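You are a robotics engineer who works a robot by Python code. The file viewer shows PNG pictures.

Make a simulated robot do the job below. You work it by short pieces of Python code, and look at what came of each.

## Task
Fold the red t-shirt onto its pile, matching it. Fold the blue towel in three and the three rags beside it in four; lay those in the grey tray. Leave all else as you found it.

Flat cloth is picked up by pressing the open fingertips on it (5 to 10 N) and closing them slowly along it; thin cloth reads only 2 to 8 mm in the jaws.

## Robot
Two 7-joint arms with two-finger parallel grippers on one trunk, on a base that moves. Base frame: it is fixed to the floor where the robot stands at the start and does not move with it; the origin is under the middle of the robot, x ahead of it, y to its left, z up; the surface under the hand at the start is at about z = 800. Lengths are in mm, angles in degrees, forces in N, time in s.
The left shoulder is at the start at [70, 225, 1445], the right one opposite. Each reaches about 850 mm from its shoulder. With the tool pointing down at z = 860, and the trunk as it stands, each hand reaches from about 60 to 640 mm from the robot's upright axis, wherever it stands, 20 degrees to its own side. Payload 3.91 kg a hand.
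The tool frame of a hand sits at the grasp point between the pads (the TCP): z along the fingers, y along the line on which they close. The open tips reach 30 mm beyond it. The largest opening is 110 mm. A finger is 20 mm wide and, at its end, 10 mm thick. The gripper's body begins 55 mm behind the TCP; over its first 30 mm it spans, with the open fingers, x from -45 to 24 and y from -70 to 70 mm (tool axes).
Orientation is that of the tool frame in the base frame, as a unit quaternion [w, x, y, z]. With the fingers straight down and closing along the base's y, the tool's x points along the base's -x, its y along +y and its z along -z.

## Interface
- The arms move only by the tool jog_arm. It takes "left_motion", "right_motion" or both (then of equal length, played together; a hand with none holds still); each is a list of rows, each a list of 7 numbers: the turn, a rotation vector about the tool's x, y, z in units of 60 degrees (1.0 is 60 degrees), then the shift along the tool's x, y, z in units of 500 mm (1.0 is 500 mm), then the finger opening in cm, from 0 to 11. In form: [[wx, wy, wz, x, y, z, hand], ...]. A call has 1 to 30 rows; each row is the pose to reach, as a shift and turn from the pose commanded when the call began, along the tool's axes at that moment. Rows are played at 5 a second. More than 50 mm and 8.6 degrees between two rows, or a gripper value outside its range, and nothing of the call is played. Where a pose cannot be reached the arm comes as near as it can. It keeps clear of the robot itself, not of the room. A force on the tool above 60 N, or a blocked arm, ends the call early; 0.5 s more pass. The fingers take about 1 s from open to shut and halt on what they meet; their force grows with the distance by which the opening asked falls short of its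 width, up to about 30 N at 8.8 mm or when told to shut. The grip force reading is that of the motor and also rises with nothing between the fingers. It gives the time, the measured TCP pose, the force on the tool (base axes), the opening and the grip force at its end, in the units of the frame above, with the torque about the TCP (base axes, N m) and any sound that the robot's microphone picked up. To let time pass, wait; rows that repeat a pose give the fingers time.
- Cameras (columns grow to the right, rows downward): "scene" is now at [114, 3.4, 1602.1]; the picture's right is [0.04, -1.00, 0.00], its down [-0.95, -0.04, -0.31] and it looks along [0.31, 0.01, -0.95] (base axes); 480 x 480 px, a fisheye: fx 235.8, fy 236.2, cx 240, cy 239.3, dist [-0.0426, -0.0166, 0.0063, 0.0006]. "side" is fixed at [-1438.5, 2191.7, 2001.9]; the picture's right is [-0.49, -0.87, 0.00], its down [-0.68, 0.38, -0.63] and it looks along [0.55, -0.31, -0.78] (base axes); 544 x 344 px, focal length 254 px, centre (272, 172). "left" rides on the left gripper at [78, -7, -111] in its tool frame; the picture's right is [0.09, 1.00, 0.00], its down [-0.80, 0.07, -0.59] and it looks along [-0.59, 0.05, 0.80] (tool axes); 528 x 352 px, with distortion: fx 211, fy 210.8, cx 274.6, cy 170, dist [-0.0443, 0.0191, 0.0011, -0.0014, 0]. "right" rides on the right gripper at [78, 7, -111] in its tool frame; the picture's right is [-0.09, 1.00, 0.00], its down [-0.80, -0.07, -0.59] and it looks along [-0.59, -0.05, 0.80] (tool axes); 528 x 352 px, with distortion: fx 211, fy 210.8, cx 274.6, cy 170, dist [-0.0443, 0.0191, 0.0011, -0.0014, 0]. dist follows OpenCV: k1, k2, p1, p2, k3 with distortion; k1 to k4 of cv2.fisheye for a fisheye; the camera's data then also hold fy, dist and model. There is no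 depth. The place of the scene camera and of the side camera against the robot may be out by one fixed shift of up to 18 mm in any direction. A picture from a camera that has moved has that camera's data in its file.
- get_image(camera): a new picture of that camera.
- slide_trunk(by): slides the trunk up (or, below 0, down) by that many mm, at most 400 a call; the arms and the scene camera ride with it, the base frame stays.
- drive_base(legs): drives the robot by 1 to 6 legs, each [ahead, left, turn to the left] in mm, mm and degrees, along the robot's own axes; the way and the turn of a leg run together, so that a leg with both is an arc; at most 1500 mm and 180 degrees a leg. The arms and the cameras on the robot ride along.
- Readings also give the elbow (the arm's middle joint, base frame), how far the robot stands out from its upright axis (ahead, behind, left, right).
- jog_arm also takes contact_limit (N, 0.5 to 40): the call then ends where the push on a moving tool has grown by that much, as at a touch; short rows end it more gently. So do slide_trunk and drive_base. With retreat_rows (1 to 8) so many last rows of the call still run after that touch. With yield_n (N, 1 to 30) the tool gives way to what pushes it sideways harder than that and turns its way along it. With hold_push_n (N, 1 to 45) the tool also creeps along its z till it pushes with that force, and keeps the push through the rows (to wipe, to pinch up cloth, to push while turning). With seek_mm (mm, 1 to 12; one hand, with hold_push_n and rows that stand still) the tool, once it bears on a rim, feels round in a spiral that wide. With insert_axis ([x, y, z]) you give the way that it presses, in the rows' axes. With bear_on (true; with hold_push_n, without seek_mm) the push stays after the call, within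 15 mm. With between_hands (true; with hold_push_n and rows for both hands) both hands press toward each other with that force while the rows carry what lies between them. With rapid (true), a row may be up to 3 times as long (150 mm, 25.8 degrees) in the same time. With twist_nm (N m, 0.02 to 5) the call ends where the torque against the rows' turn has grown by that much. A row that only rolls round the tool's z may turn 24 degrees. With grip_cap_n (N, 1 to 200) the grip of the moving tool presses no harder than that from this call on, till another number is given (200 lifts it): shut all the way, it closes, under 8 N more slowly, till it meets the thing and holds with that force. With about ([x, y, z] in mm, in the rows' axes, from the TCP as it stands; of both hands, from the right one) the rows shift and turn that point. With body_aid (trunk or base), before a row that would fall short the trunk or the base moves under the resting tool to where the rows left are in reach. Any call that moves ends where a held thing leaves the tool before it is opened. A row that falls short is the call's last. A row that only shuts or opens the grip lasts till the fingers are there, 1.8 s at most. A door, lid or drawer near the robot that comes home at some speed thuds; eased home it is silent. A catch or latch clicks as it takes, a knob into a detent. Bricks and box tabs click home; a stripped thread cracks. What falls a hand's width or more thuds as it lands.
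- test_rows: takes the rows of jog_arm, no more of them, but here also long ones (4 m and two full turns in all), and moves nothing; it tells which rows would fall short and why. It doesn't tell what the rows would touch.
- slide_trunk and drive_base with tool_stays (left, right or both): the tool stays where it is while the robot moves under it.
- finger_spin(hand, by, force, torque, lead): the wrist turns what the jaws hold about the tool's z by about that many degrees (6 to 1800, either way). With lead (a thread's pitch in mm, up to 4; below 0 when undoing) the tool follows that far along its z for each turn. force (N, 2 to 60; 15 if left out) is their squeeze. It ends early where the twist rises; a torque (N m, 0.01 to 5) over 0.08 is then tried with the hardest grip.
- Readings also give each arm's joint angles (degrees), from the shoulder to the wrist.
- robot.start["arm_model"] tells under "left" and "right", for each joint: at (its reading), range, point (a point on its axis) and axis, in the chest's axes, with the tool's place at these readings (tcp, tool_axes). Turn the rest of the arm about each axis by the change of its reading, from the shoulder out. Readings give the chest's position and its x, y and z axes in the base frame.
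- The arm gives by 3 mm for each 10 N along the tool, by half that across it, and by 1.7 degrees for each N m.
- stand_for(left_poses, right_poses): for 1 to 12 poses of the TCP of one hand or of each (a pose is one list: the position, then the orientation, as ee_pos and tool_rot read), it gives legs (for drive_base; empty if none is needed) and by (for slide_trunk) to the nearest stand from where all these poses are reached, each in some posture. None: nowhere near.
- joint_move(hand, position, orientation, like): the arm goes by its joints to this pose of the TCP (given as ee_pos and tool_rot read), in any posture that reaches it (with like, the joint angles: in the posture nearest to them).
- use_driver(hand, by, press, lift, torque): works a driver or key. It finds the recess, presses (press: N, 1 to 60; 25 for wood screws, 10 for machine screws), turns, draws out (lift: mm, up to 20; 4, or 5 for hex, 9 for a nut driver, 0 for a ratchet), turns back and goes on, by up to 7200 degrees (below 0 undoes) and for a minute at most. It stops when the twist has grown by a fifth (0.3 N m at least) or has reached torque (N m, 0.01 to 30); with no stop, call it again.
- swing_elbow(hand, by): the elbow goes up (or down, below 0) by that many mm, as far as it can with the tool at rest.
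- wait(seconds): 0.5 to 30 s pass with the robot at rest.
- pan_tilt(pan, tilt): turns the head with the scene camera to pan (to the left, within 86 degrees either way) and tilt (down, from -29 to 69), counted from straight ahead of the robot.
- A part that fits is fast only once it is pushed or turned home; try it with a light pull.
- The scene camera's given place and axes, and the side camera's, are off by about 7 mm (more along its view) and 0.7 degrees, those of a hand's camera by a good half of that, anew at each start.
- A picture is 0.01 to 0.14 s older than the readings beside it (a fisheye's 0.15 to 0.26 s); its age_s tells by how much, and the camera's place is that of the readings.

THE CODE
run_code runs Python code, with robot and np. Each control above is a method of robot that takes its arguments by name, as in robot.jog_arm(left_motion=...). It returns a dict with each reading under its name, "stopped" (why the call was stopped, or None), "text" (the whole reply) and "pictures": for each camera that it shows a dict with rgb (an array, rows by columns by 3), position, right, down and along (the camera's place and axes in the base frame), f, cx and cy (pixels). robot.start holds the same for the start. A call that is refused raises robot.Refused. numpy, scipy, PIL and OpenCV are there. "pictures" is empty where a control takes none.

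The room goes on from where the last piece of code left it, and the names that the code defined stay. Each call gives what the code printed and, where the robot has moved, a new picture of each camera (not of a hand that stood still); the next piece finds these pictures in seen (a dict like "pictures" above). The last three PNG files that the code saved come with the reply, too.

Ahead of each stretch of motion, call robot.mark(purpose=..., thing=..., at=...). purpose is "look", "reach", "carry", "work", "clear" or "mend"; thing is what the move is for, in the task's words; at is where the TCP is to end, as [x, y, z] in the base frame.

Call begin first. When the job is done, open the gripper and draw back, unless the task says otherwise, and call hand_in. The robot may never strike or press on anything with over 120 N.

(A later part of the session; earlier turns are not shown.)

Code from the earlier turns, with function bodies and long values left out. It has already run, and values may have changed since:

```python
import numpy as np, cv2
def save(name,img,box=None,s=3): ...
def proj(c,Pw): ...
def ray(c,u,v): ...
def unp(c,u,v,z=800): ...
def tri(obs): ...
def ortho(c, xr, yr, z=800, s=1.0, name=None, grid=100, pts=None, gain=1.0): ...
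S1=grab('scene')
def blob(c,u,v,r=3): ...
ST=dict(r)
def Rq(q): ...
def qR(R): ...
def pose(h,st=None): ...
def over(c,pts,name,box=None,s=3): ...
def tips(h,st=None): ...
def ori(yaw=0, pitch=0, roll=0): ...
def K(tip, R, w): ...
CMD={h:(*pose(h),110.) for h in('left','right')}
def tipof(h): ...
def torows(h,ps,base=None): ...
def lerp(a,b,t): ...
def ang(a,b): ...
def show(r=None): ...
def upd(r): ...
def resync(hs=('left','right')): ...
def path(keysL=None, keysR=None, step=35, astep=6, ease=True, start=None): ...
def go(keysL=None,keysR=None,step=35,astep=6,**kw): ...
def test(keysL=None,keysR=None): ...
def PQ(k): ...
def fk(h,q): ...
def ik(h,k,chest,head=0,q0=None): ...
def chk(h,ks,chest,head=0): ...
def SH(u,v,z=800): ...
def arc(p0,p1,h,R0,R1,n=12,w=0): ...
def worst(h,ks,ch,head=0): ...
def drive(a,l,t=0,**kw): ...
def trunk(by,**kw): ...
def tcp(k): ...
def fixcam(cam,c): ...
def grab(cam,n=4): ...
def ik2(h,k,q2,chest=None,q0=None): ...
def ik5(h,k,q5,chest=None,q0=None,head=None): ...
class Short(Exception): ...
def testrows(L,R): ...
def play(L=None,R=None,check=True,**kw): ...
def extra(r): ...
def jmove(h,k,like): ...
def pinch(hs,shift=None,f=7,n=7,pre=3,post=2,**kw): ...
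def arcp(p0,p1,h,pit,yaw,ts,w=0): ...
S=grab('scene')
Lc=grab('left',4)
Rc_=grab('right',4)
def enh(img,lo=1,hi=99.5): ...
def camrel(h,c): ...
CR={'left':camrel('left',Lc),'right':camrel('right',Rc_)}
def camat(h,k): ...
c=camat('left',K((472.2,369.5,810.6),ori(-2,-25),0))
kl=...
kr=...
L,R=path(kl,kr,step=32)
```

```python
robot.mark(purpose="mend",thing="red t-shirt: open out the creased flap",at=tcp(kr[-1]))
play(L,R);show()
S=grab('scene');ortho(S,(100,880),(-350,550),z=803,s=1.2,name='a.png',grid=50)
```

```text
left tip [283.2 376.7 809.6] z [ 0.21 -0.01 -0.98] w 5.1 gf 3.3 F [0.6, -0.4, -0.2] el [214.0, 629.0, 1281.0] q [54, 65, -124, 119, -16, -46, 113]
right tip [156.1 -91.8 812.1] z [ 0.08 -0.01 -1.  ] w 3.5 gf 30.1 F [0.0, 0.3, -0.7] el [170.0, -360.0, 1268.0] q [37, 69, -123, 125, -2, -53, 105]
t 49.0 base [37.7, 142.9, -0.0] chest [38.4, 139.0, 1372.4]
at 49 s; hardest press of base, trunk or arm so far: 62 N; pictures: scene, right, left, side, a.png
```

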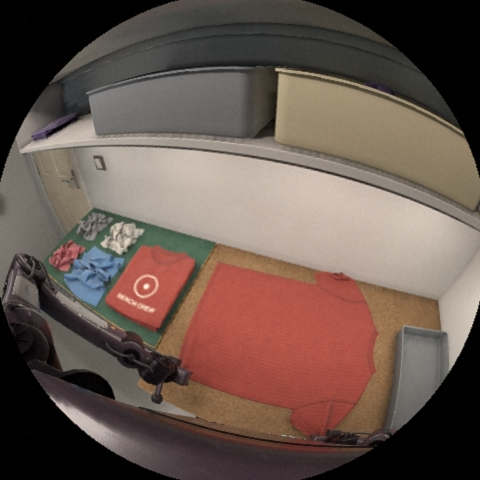

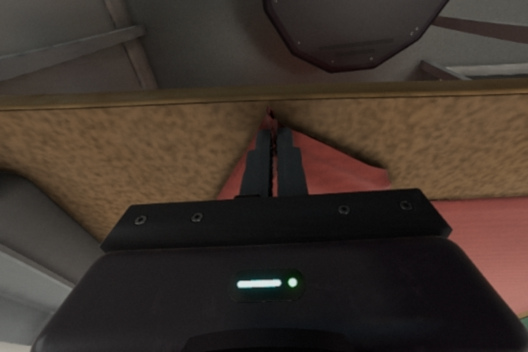

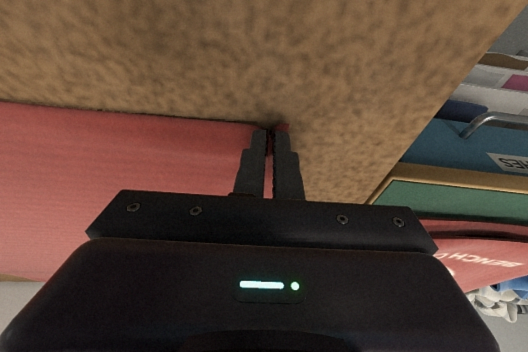

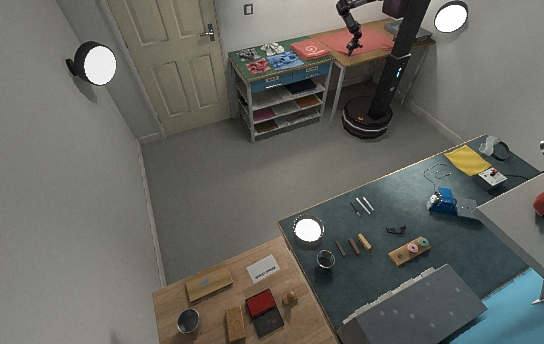

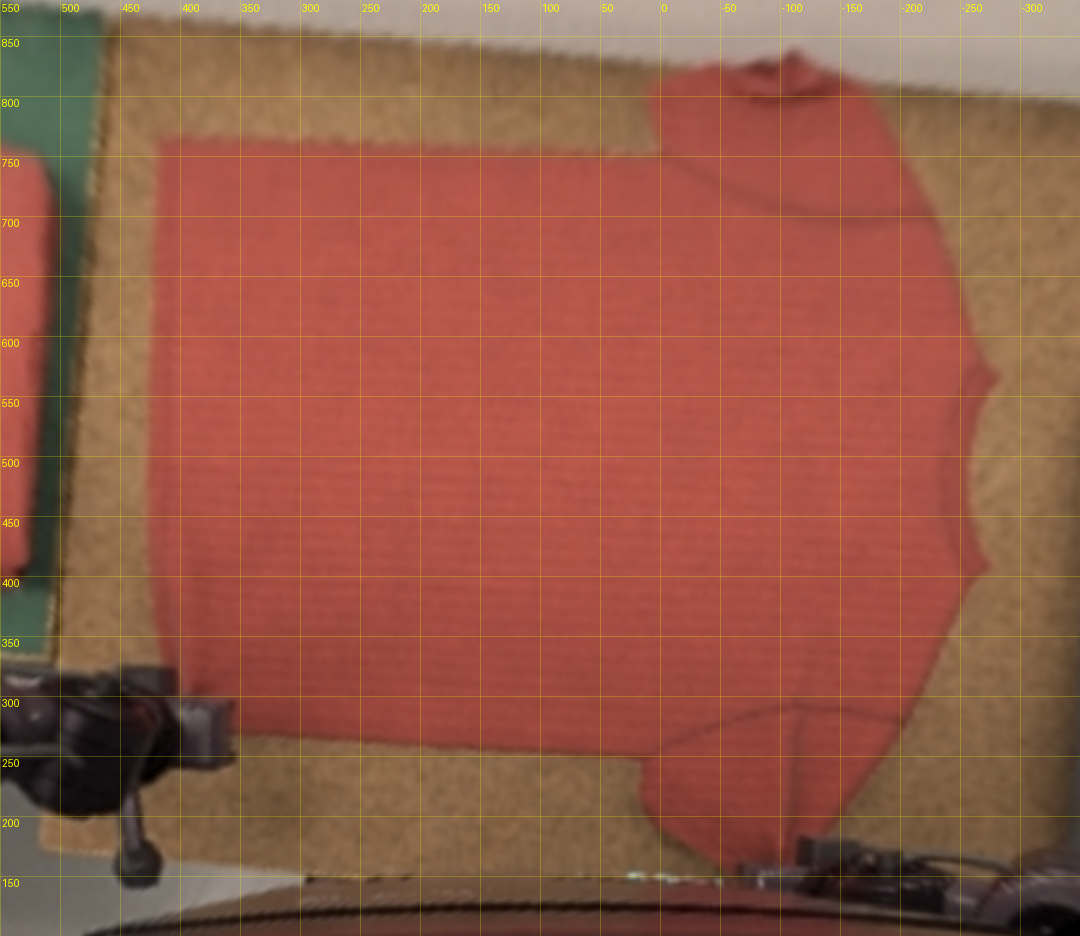

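```python
kl=[K((287,377,816),ori(-2,8),0),K((305,376,836),ori(-2,-8),0),K((345,375,850),ori(-2,-24),0),K((395,373,850),ori(-2,-34),0),K((425,372,842),ori(-2,-35),0)]
kr=[K((205,-94,862),ori(-2,-3),0),K((285,-97,888),ori(-2,-12),0),K((360,-100,895),ori(-2,-20),0),K((440,-103,888),ori(-2,-22),0),K((490,-105,868),ori(-2,-20),0)]
robot.mark(purpose="work",thing="red t-shirt: fold the near side in",at=tcp(kr[-1]))
go(kl,kr,step=28);show()
S=grab('scene');ortho(S,(200,880),(-350,550),z=805,s=1.3,name='a.png',grid=50)
```

```text
left tip [425.  371.  839.2] z [-0.57  0.02 -0.82] w 5.1 gf 3.7 F [-1.0, -0.2, -2.5] el [378.0, 443.0, 1273.0] q [72, 18, -124, 52, -77, 29, 121]
right tip [ 489.3 -105.4  862.7] z [-0.34  0.   -0.94] w 3.5 gf 29.9 F [-0.5, 1.4, -0.4] el [370.0, -211.0, 1303.0] q [77, 28, -116, 62, -72, 16, 128]
t 52.8 base [37.7, 142.9, -0.0] chest [42.3, 138.8, 1373.5]
at 54 s; hardest press of base, trunk or arm so far: 62 N; pictures: scene, right, left, side, a.png
```

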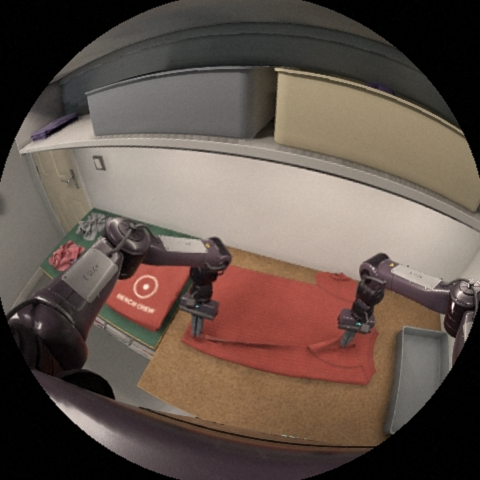

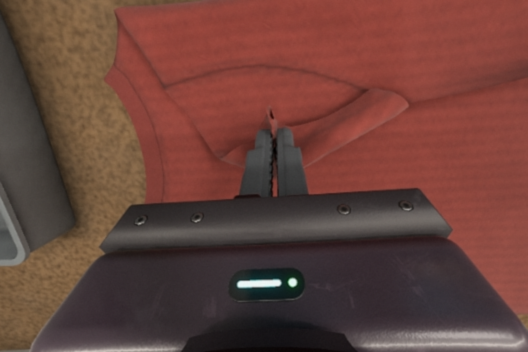

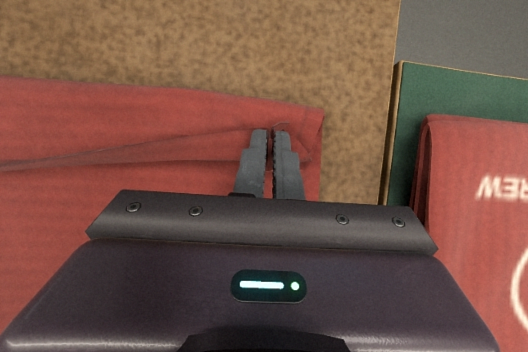

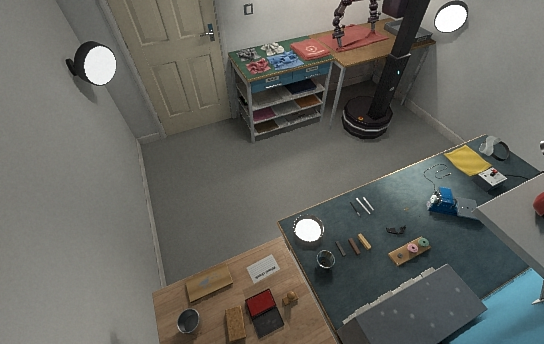

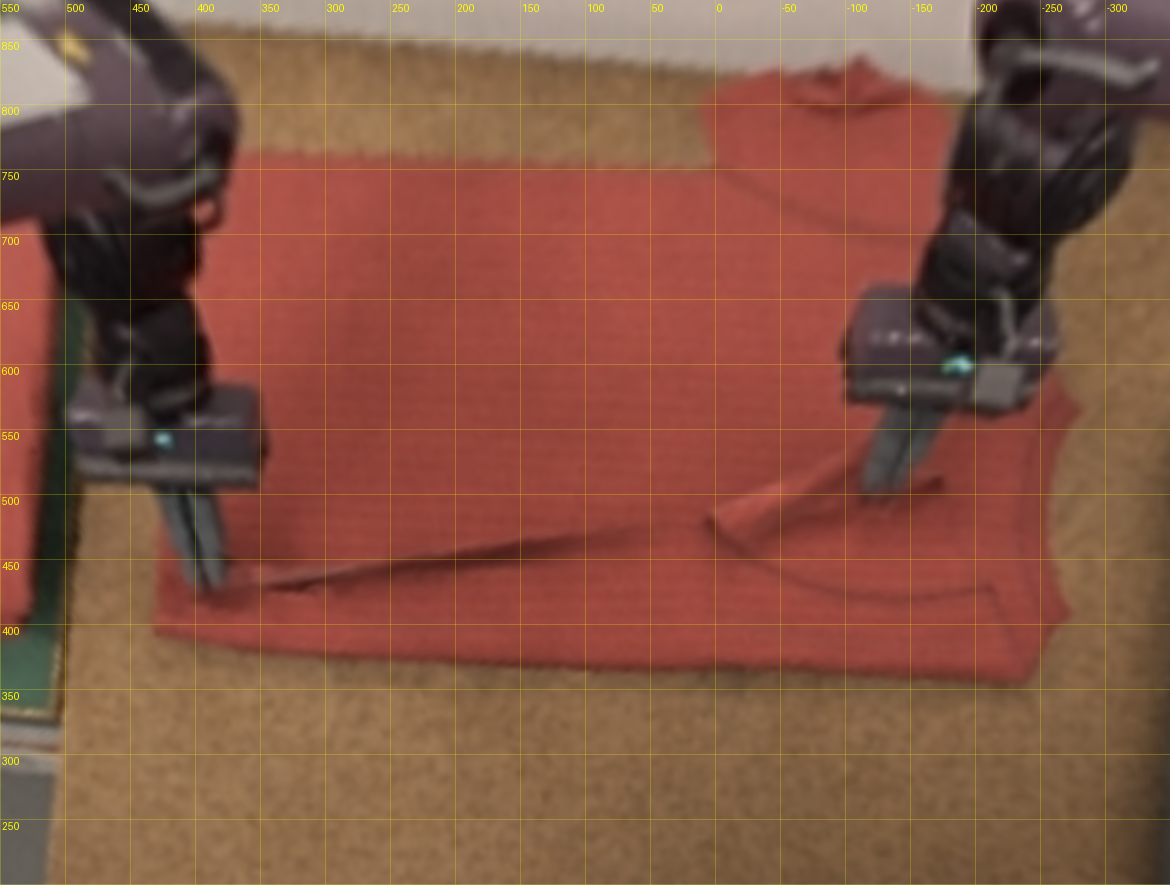

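```python
go([K((438,372,826),ori(-2,-35),0)],[K((516,-106,832),ori(-2,-20),0)],step=20)
robot.mark(purpose="clear",thing="red t-shirt",at=[480,372,930])
kl=[K((440,372,827),ori(-2,-35),40),K((470,371,850),ori(-2,-28),45),K((490,371,910),ori(-2,0),45)]
kr=[K((519,-106,833),ori(-2,-20),40),K((548,-107,858),ori(-2,-10),45),K((560,-107,915),ori(-2,5),45)]
L,R=path(kl[1:],kr[1:],step=30,start={'left':kl[0],'right':kr[0]})
play([kl[0]]*4+L,[kr[0]]*4+R);show()
S=grab('scene');ortho(S,(200,880),(-350,550),z=805,s=1.3,name='a.png',grid=50)
```

```text
left tip [489.1 370.4 906.6] z [-0.   -0.01 -1.  ] w 45.1 gf 0.1 F [0.9, -0.1, -3.1] el [327.0, 565.0, 1343.0] q [84, 45, -115, 96, -61, -7, 138]
right tip [ 559.4 -107.   910.1] z [ 0.08 -0.01 -1.  ] w 45.4 gf 0.0 F [0.4, -0.2, -0.2] el [340.0, -271.0, 1340.0] q [84, 42, -113, 84, -59, -6, 135]
t 59.8 base [37.7, 142.9, -0.0] chest [41.8, 139.2, 1373.9]
at 60 s; hardest press of base, trunk or arm so far: 62 N; pictures: scene, right, left, side, a.png
```

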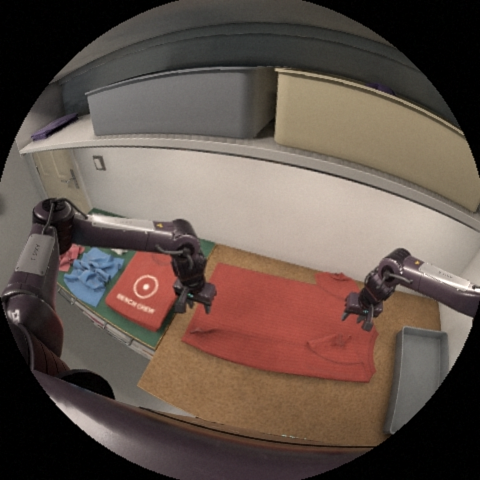

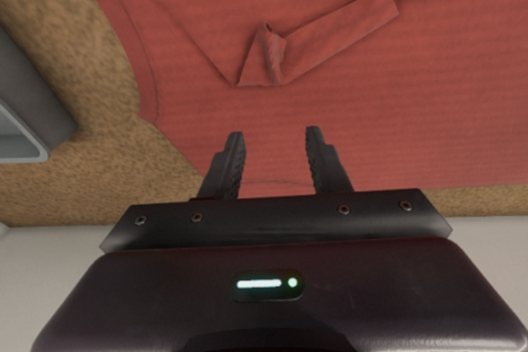

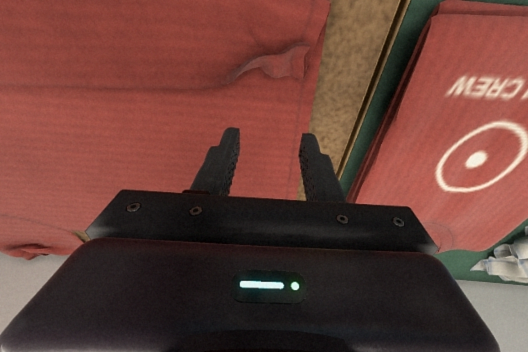

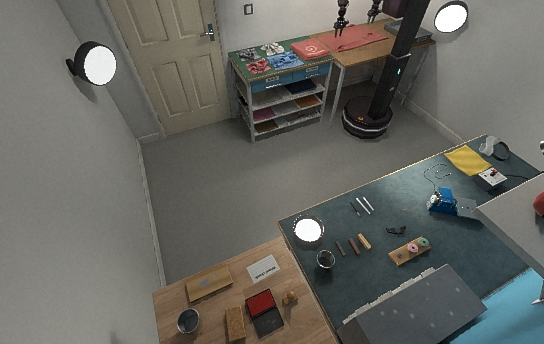

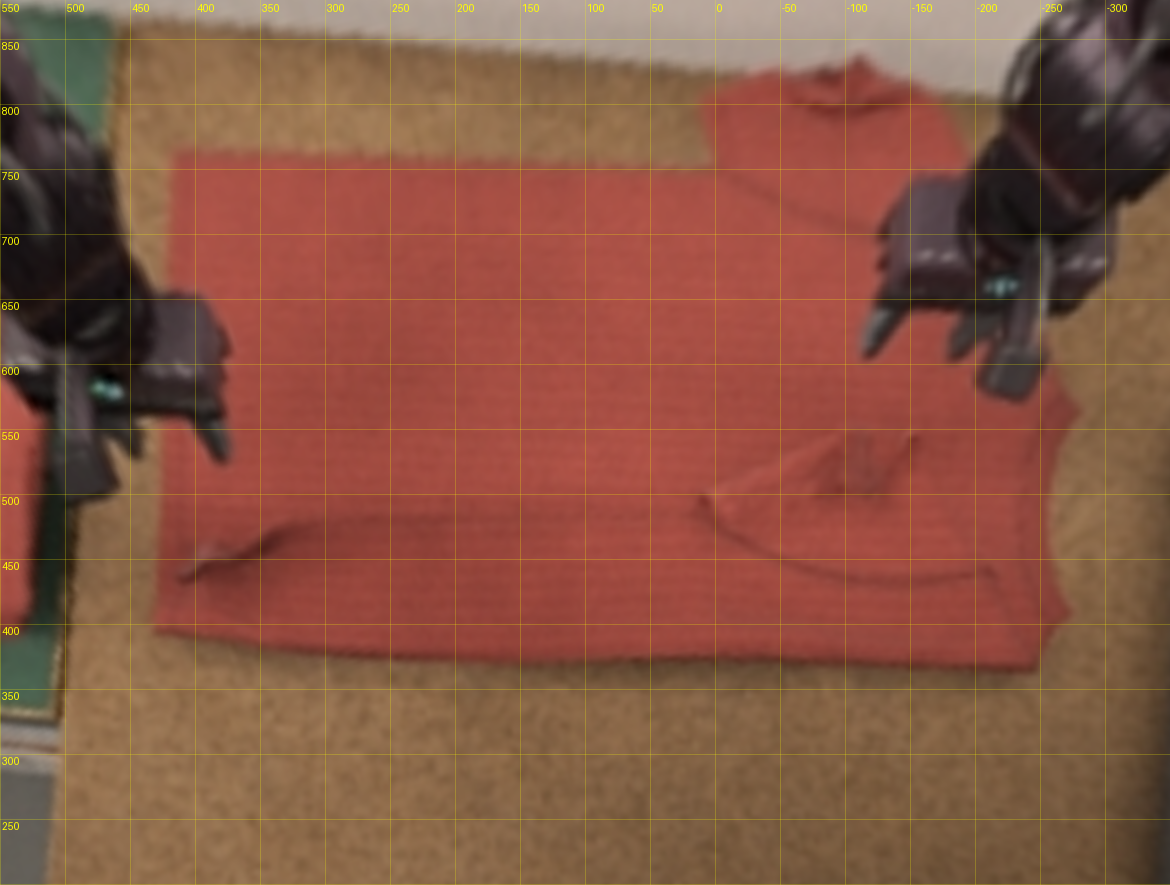

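```python
Lc=grab('left',4);Rc_=grab('right',4)
save('a.png',enh(Lc['rgb'][0:130,180:380]),None,5);save('b.png',enh(Rc_['rgb'][0:130,170:420]),None,5)
print([unp(Lc,u,v,z).round() for u,v,z in[(305,47,830),(305,47,810),(305,82,808),(228,82,808),(328,5,805)]])
print([unp(Rc_,u,v,z).round() for u,v,z in[(266,26,815),(238,86,808),(282,86,808),(398,15,808)]])
save('c.png',enh(S['rgb'][310:400,170:390]),None,6)
```

```text
[array([431., 398., 830.]), array([433., 401., 810.]), array([466., 406., 808.]), array([471., 323., 808.]), array([398., 418., 805.])]
[array([ 495., -107.,  815.]), array([ 548., -147.,  808.]), array([554., -98., 808.]), array([502.,  16., 808.])]
at 60 s; hardest press of base, trunk or arm so far: 62 N; pictures: a.png, b.png, c.png
```

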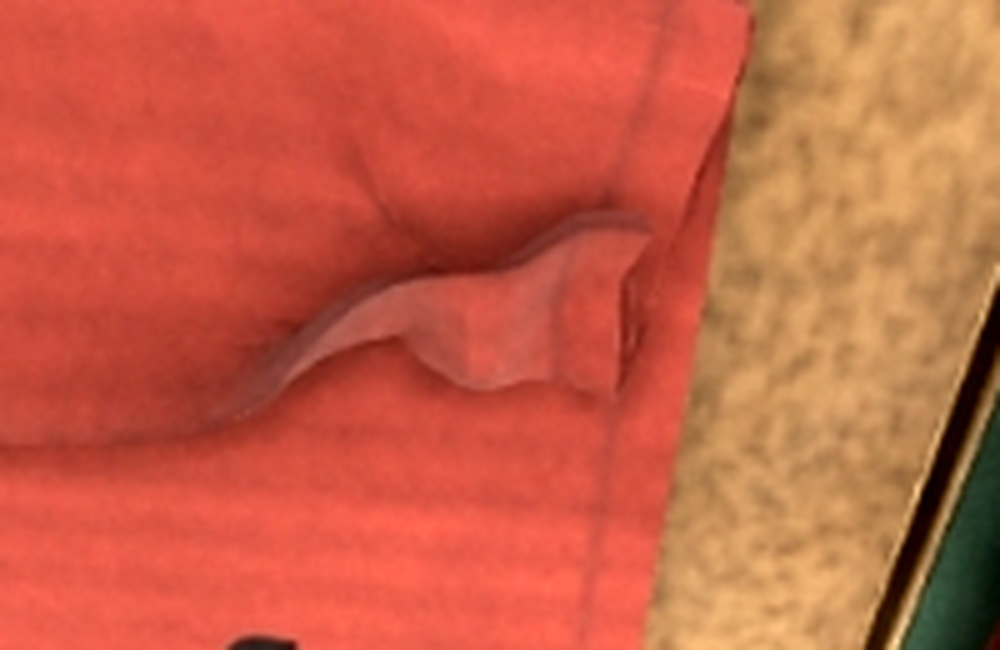

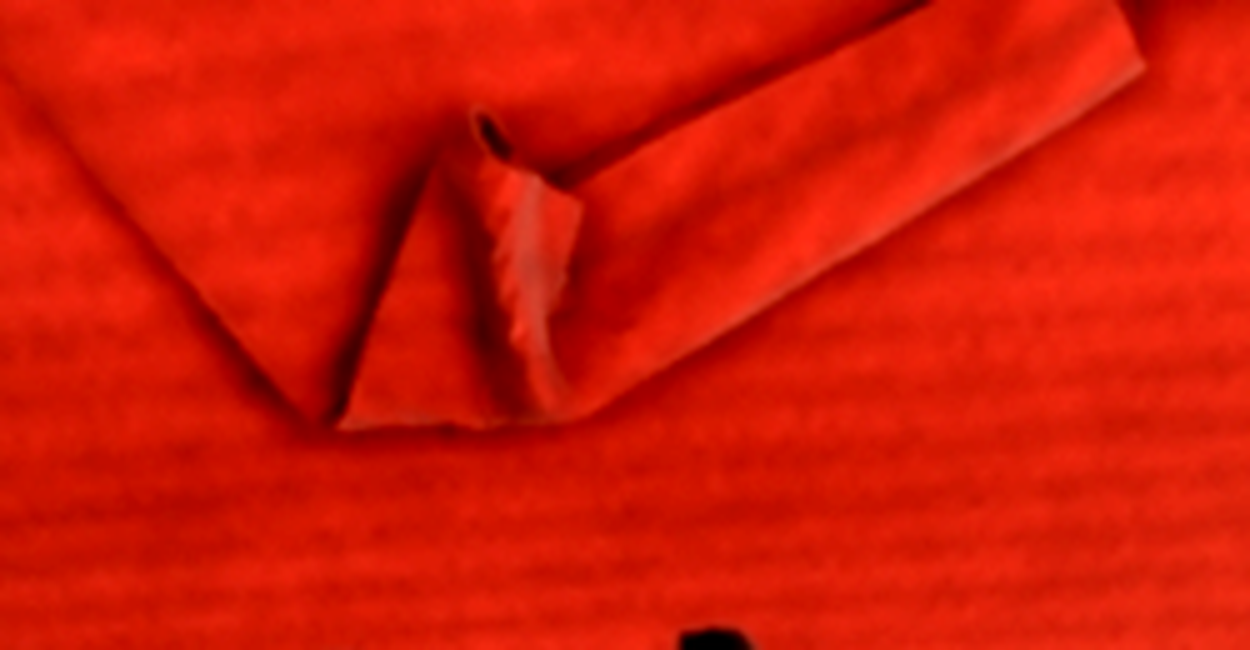

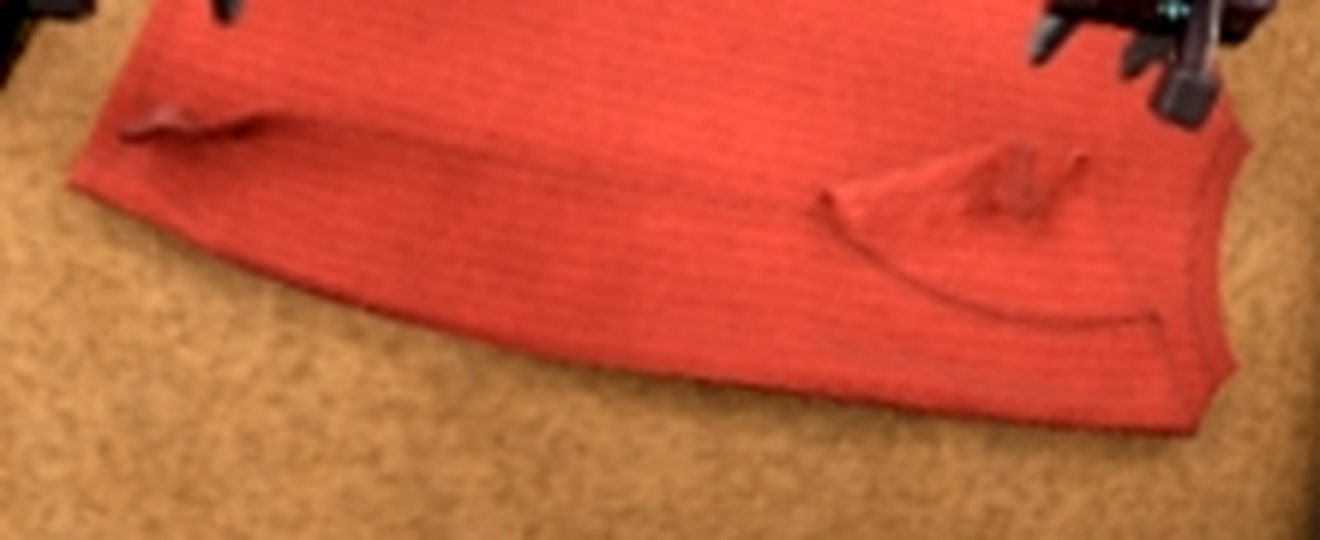

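```python
resync()
_play=play
def play(L=None,R=None,**kw):
    r=_play(L,R,**kw)
    if 'hold_push_n' not in kw and not r['stopped']:
        for h,X in(('left',L),('right',R)):
            if X is not None and abs(ST[h+'_ft_force'][2])<3.5:
                p,Rr=pose(h)
                if np.linalg.norm(p-CMD[h][0])>1.0: CMD[h]=(p,CMD[h][1] if ang(Rr,CMD[h][1])<0.8 else Rr,CMD[h][2])
    return r
kl=[K((410,385,870),ori(-2,20),20),K((408,385,817),ori(-2,20),20)]
kr=[K((468,-103,865),ori(-2,20),8),K((466,-103,813),ori(-2,20),8)]
robot.mark(purpose="work",thing="red t-shirt: smooth the turned-back ends",at=[520,385,845])
go(kl,kr,step=30);show()
kl=[K((440,385,815),ori(-2,20),20),K((505,384,814),ori(-2,20),20),K((530,384,850),ori(-2,20),30),K((560,384,910),ori(-2,10),45)]
kr=[K((510,-100,812.5),ori(-2,20),8),K((605,-95,812.5),ori(-2,20),8),K((630,-95,850),ori(-2,20),25),K((640,-95,905),ori(-2,20),45)]
go(kl,kr,step=22);show()
S=grab('scene');ortho(S,(200,880),(-350,550),z=805,s=1.3,name='a.png',grid=50)
```

```text
left tip [408.3 385.9 816.6] z [ 0.34 -0.01 -0.94] w 20.5 gf 0.0 F [-0.2, 0.5, 1.0] el [249.0, 614.0, 1289.0] q [63, 60, -121, 109, -19, -40, 116]
right tip [ 466.5 -103.4  812.9] z [ 0.34 -0.02 -0.94] w 8.1 gf 0.1 F [-1.4, 0.3, -0.3] el [292.0, -307.0, 1292.0] q [70, 51, -123, 100, -26, -34, 129]
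t 62.0 base [37.7, 142.9, -0.0] chest [40.4, 139.2, 1373.2]
left tip [559.4 383.9 909.8] z [ 0.18  0.   -0.98] w 43.5 gf 0.0 F [-0.9, -0.2, -0.8] el [321.0, 568.0, 1325.0] q [79, 46, -107, 90, -57, -14, 129]
right tip [640.8 -95.  904.8] z [ 0.34 -0.02 -0.94] w 46.2 gf 0.0 F [0.4, 1.2, -0.9] el [350.0, -255.0, 1328.0] q [81, 38, -114, 78, -46, -15, 132]
t 65.8 base [37.7, 142.9, -0.0] chest [42.2, 139.3, 1373.2]
at 66 s; hardest press of base, trunk or arm so far: 62 N; pictures: scene, right, left, side, a.png
```

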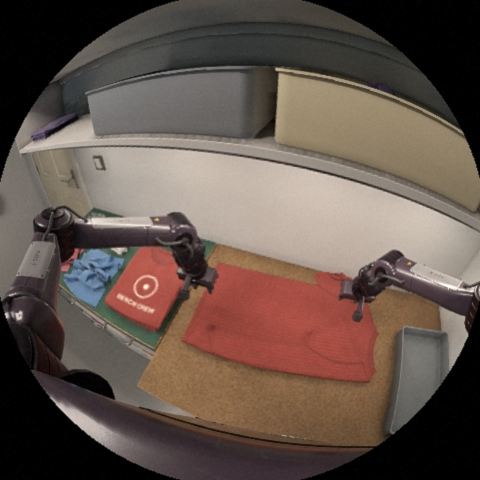

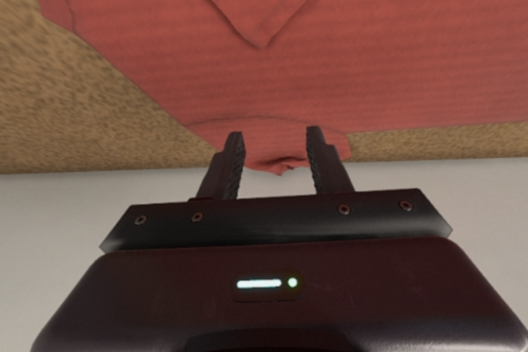

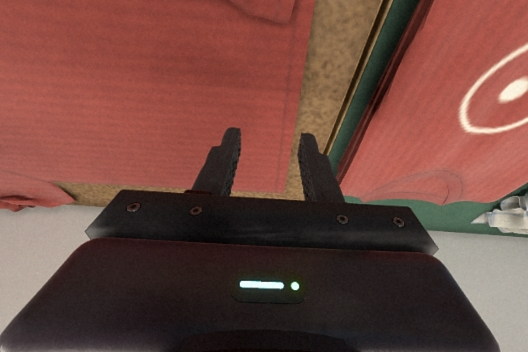

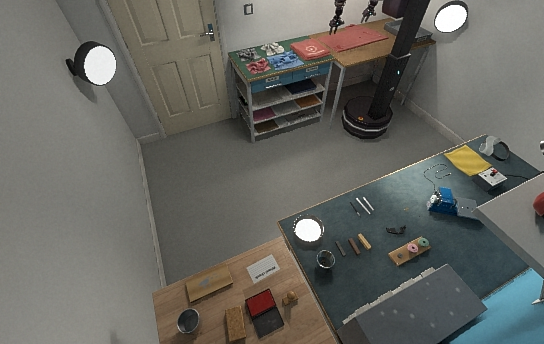

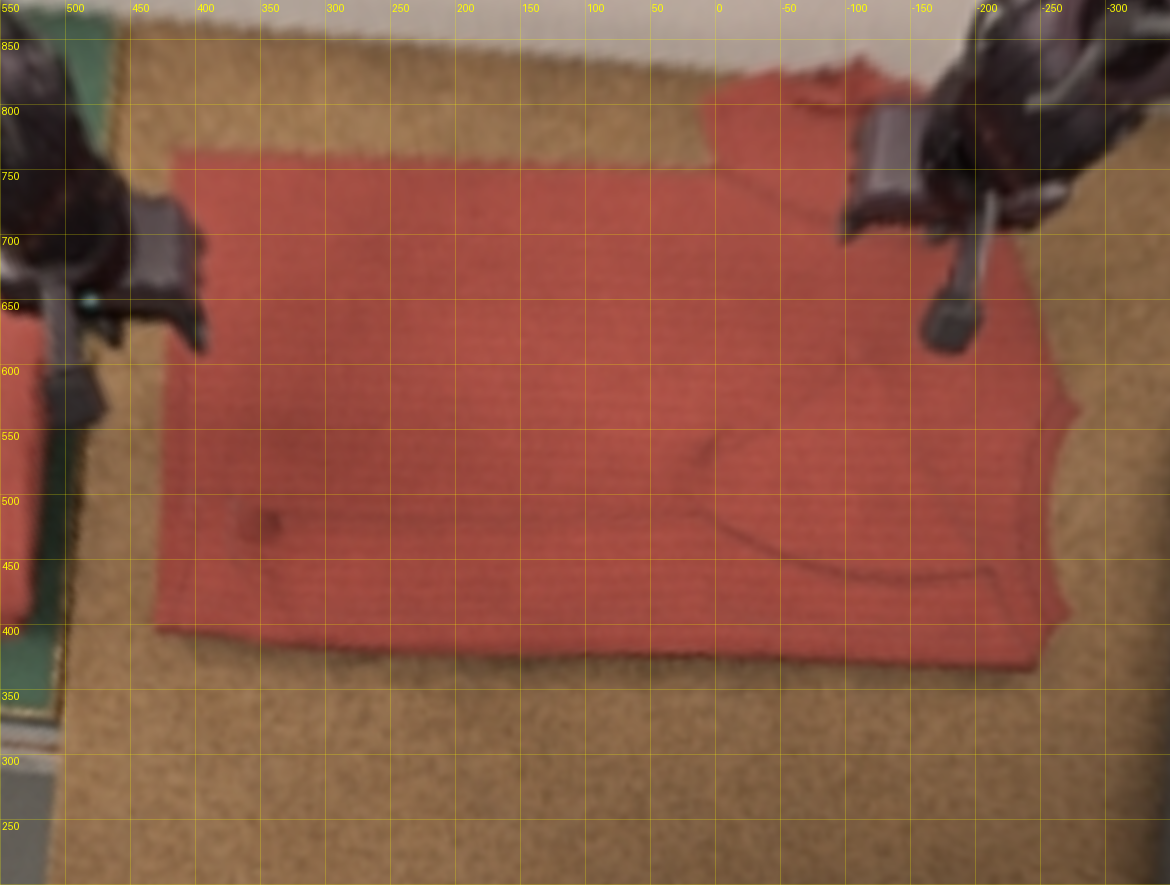

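```python
def edgepts(c,cols,v0,v1):
    g=c['rgb'].astype(float).mean(2);o=[]
    for u,a,b in zip(cols,v0,v1):
        s=g[a:b,u-1:u+2].mean(1);d=np.diff(s);i=np.argmax(d)
        o.append((u,a+i+.5))
    return o
save('a.png',S['rgb'],(0,40,480,250),3)
# sparse matches between two head views
def guess(c,x,z,ys): 
    return [(x+0.087*y,y,z) for y in ys]
for nm,c in(('b.png',S1),('c.png',S)):
    over(c,guess(c,497,1410,range(-500,1200,100))+guess(c,826,800,range(-600,1400,100)),nm,(0,100,480,320),3)
print(tri([(S1,610/3+1.5,60+305/3),(S,277,139)]))
```

```text
[ 526.48545317  197.84238762 1440.51719213]
at 66 s; hardest press of base, trunk or arm so far: 62 N; pictures: a.png, b.png, c.png
```

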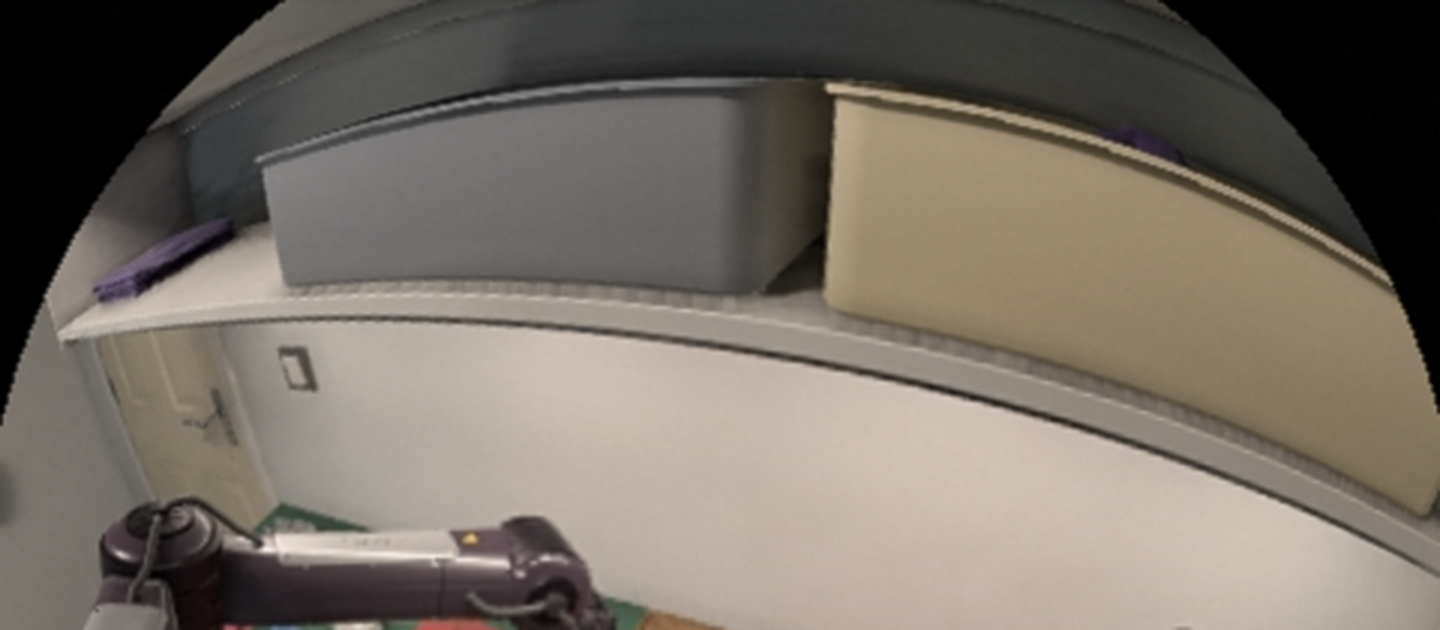

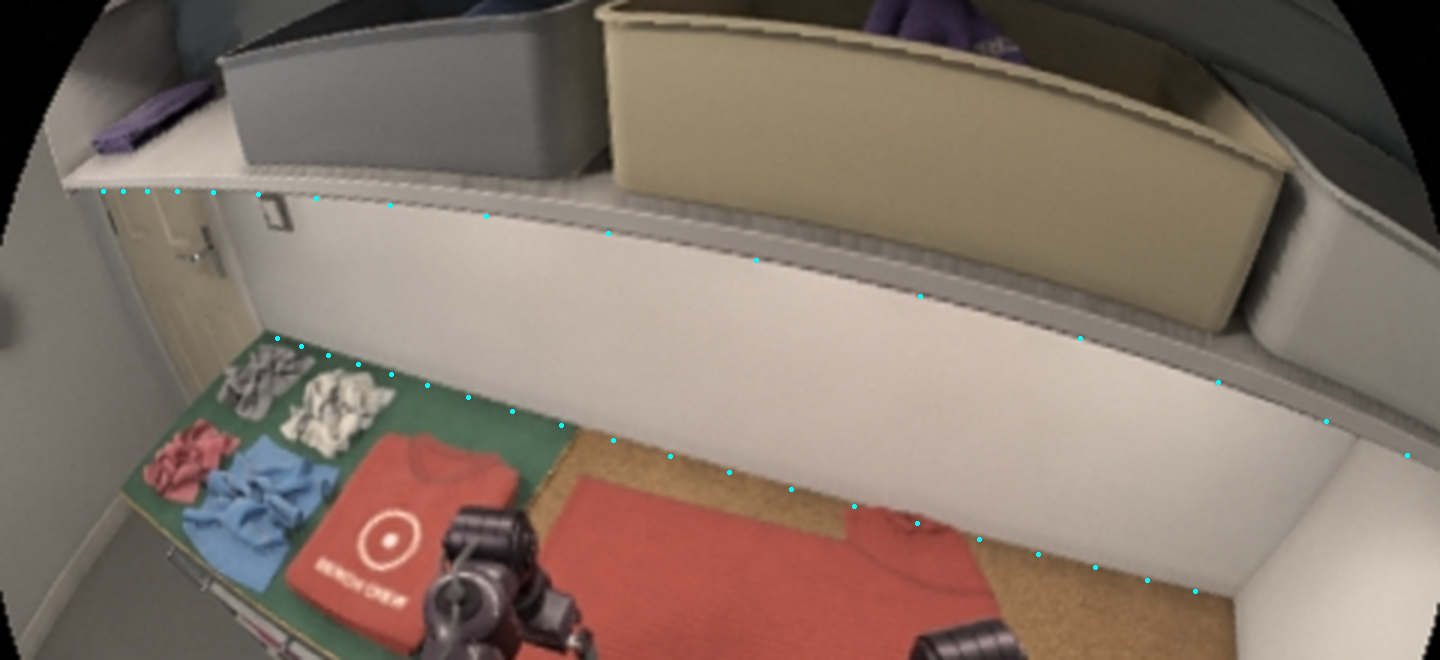

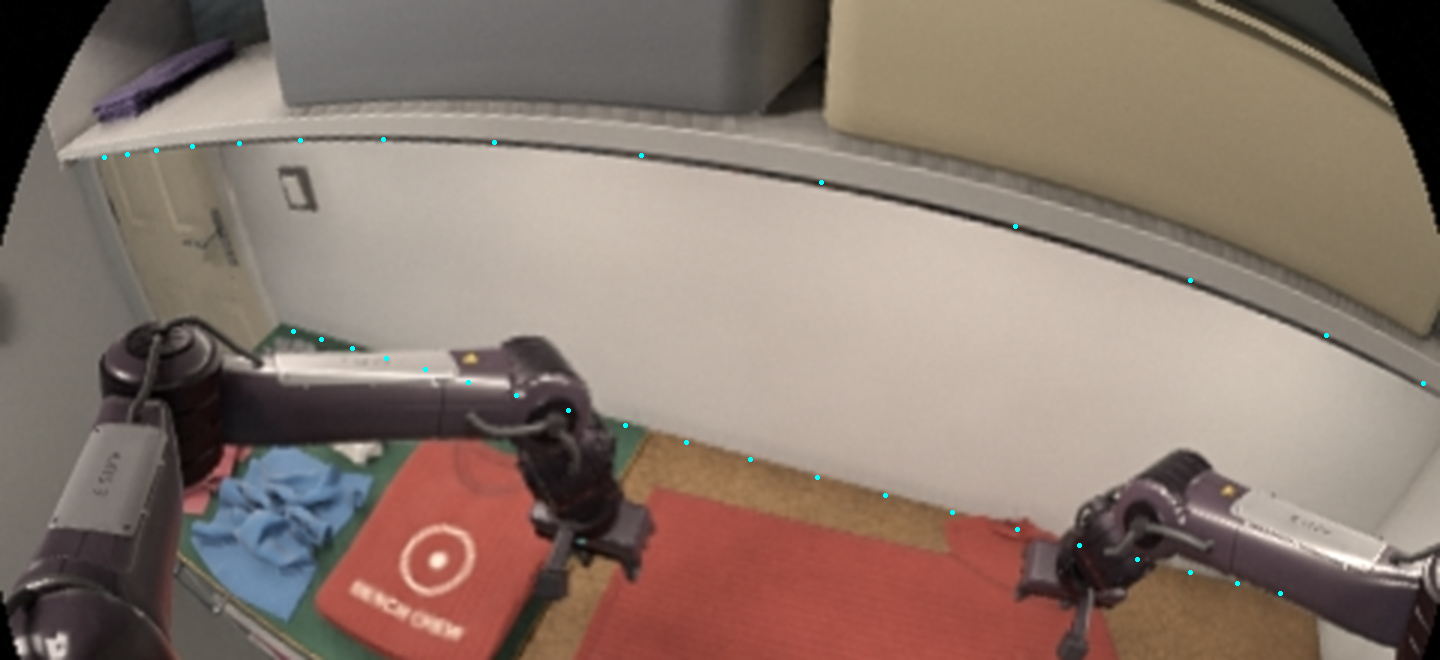

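```python
robot.mark(purpose="reach",thing="red t-shirt: far hem corner and sleeve",at=[735,398,890])
trunk(-50);drive(85,0);show()
for yw in(-92,88):
    print(yw);test([K((700,395,875),ori(yw/2,5),32),K((735,398,865),ori(yw,0),32),K((735,398,803),ori(yw,0),32)],[K((750,-100,870),ori(-4,25),45)]*2+[K((790,-100,806),ori(-4,25),45)])
```

```text
left tip [643.6 384.1 859.9] z [ 0.17 -0.   -0.99] w 43.5 gf 0.1 F [-0.3, 0.1, -0.7] el [405.0, 568.0, 1276.0] q [79, 46, -107, 89, -57, -14, 129]
right tip [724.4 -94.5 855.3] z [ 0.34 -0.02 -0.94] w 46.2 gf 0.1 F [-1.1, 1.4, -0.1] el [433.0, -256.0, 1278.0] q [81, 38, -113, 78, -46, -15, 131]
t 68.9 base [119.9, 137.9, -0.0] chest [126.7, 139.3, 1323.3]
-92
every row is in reach
88
every row is in reach
at 69 s; hardest press of base, trunk or arm so far: 62 N; pictures: scene, right, left, side
```

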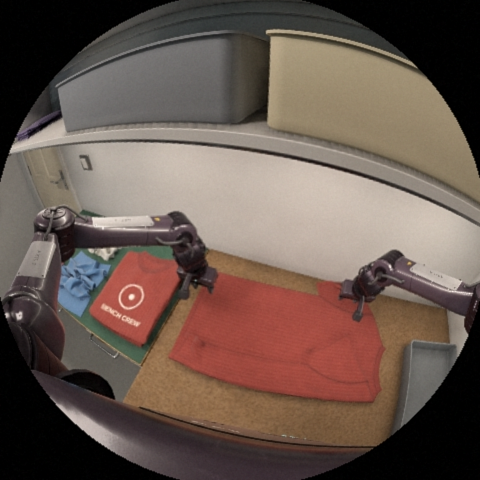

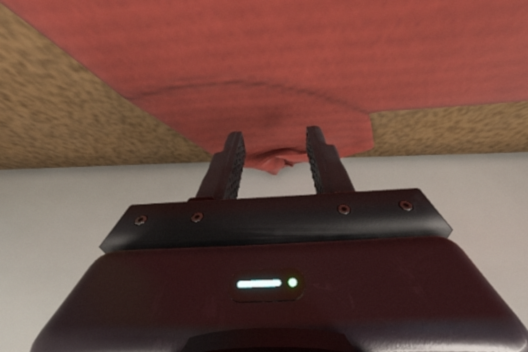

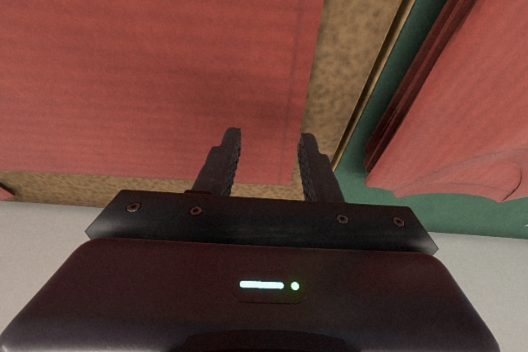

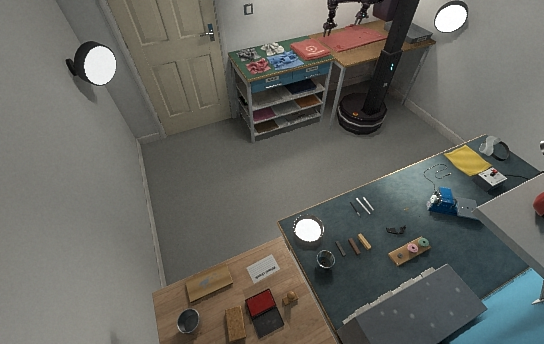

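```python
Lc=grab('left',4);Rc_=grab('right',6);S=grab('scene',6)
save('a.png',enh(Rc_['rgb'][110:195,190:390]),None,7)
save('b.png',enh(S['rgb'][265:320,305:375]),None,12)
ortho(Lc,(560,900),(250,600),z=803,s=2,name='c.png',grid=50)
print('wall',[unp(Rc_,u,v,800).round() for u,v in[(100,167),(400,156),(520,153)]])
print('sleeve',[unp(Rc_,u,v,803).round() for u,v in[(370,113),(372,152),(130,97),(210,150),(275,150)]])
```

```text
wall [array([ 803., -338.,  800.]), array([839.,  58., 800.]), array([855., 219., 800.])]
sleeve [array([755.,  -2., 803.]), array([821.,  17., 803.]), array([ 706., -221.,  803.]), array([ 788., -178.,  803.]), array([ 799., -102.,  803.])]
at 69 s; hardest press of base, trunk or arm so far: 62 N; pictures: a.png, b.png, c.png
```

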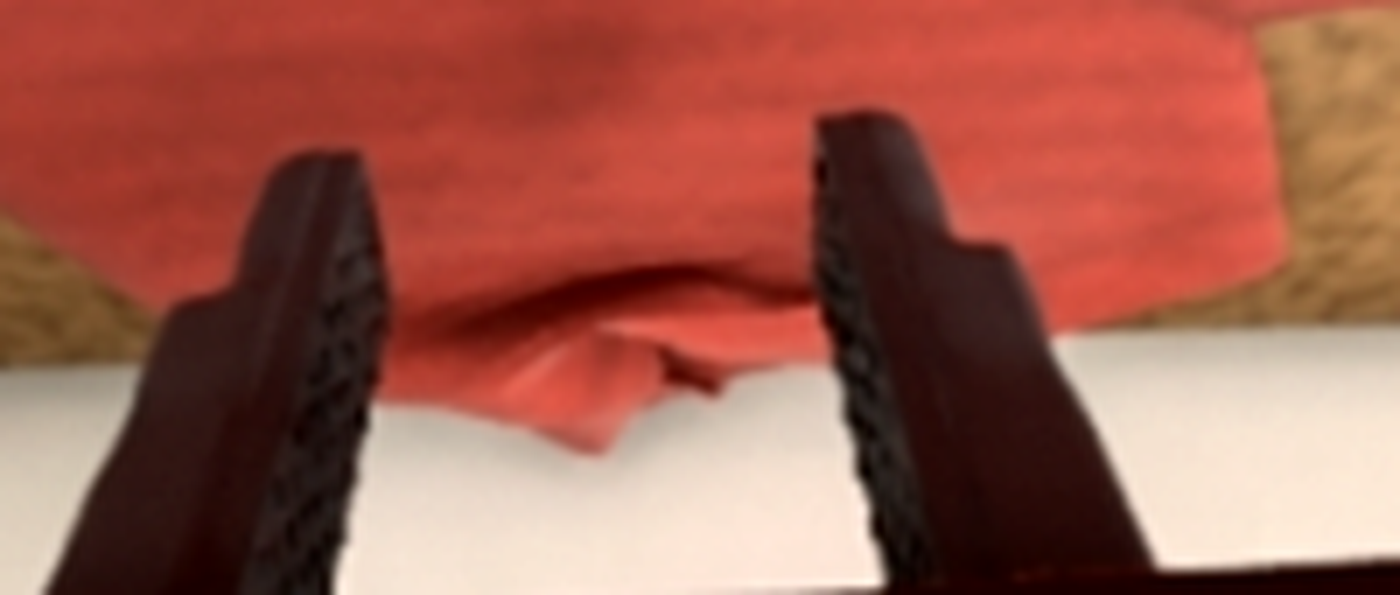

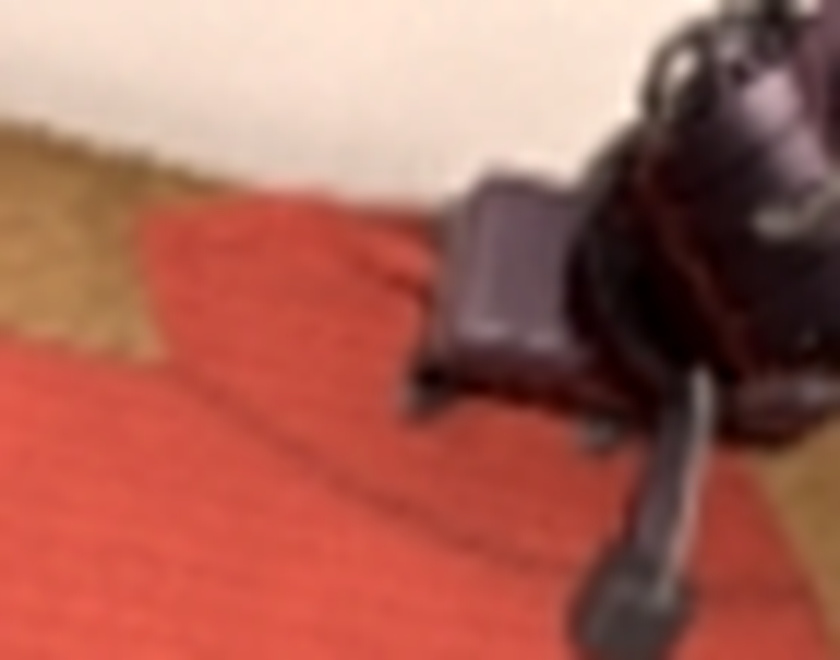

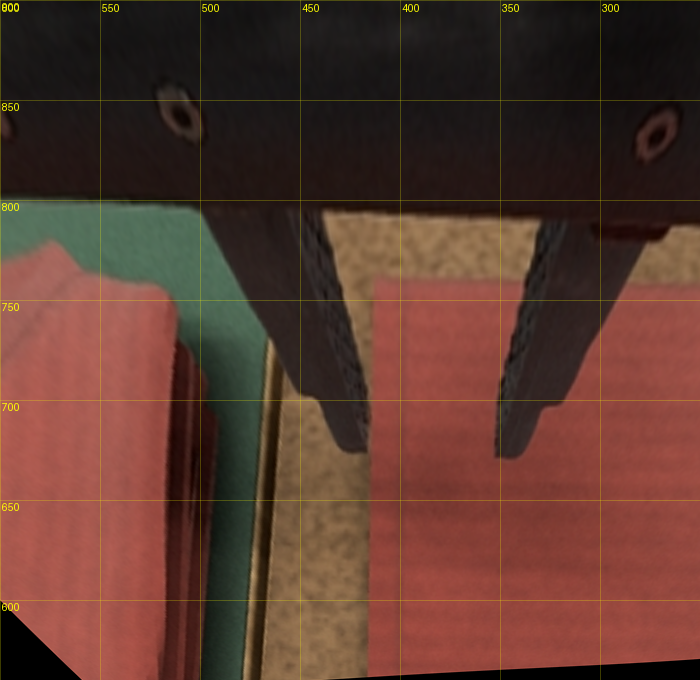

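```python
kl=[K((700,395,865),ori(-50,5),32),K((737,400,835),ori(-92,0),32),K((737,400,812),ori(-92,0),32)]
kr=[K((760,-100,855),ori(-4,25),50),K((797,-103,835),ori(-4,28),50),K((802,-103,818),ori(-4,28),50)]
go(kl,kr,step=25,astep=7.5);show()
Lc=grab('left',2);Rc_=grab('right',3)
save('a.png',Lc['rgb'],(150,70,400,220),4);save('b.png',enh(Rc_['rgb'][70:220,150:400]),None,4)
```

```text
left tip [738.2 400.  813. ] z [ 0. -0. -1.] w 32.4 gf 0.0 F [2.0, 0.3, -1.3] el [474.0, 426.0, 1249.0] q [78, 15, -127, 35, -54, 23, 30]
right tip [ 802.  -103.1  817.7] z [ 0.47 -0.04 -0.88] w 49.1 gf 0.1 F [-1.8, 2.2, 0.4] el [450.0, -211.0, 1239.0] q [74, 28, -113, 57, -34, -13, 125]
t 72.9 base [119.8, 137.9, -0.0] chest [126.9, 139.1, 1323.3]
at 73 s; hardest press of base, trunk or arm so far: 62 N; pictures: scene, right, left, side, a.png, b.png
```

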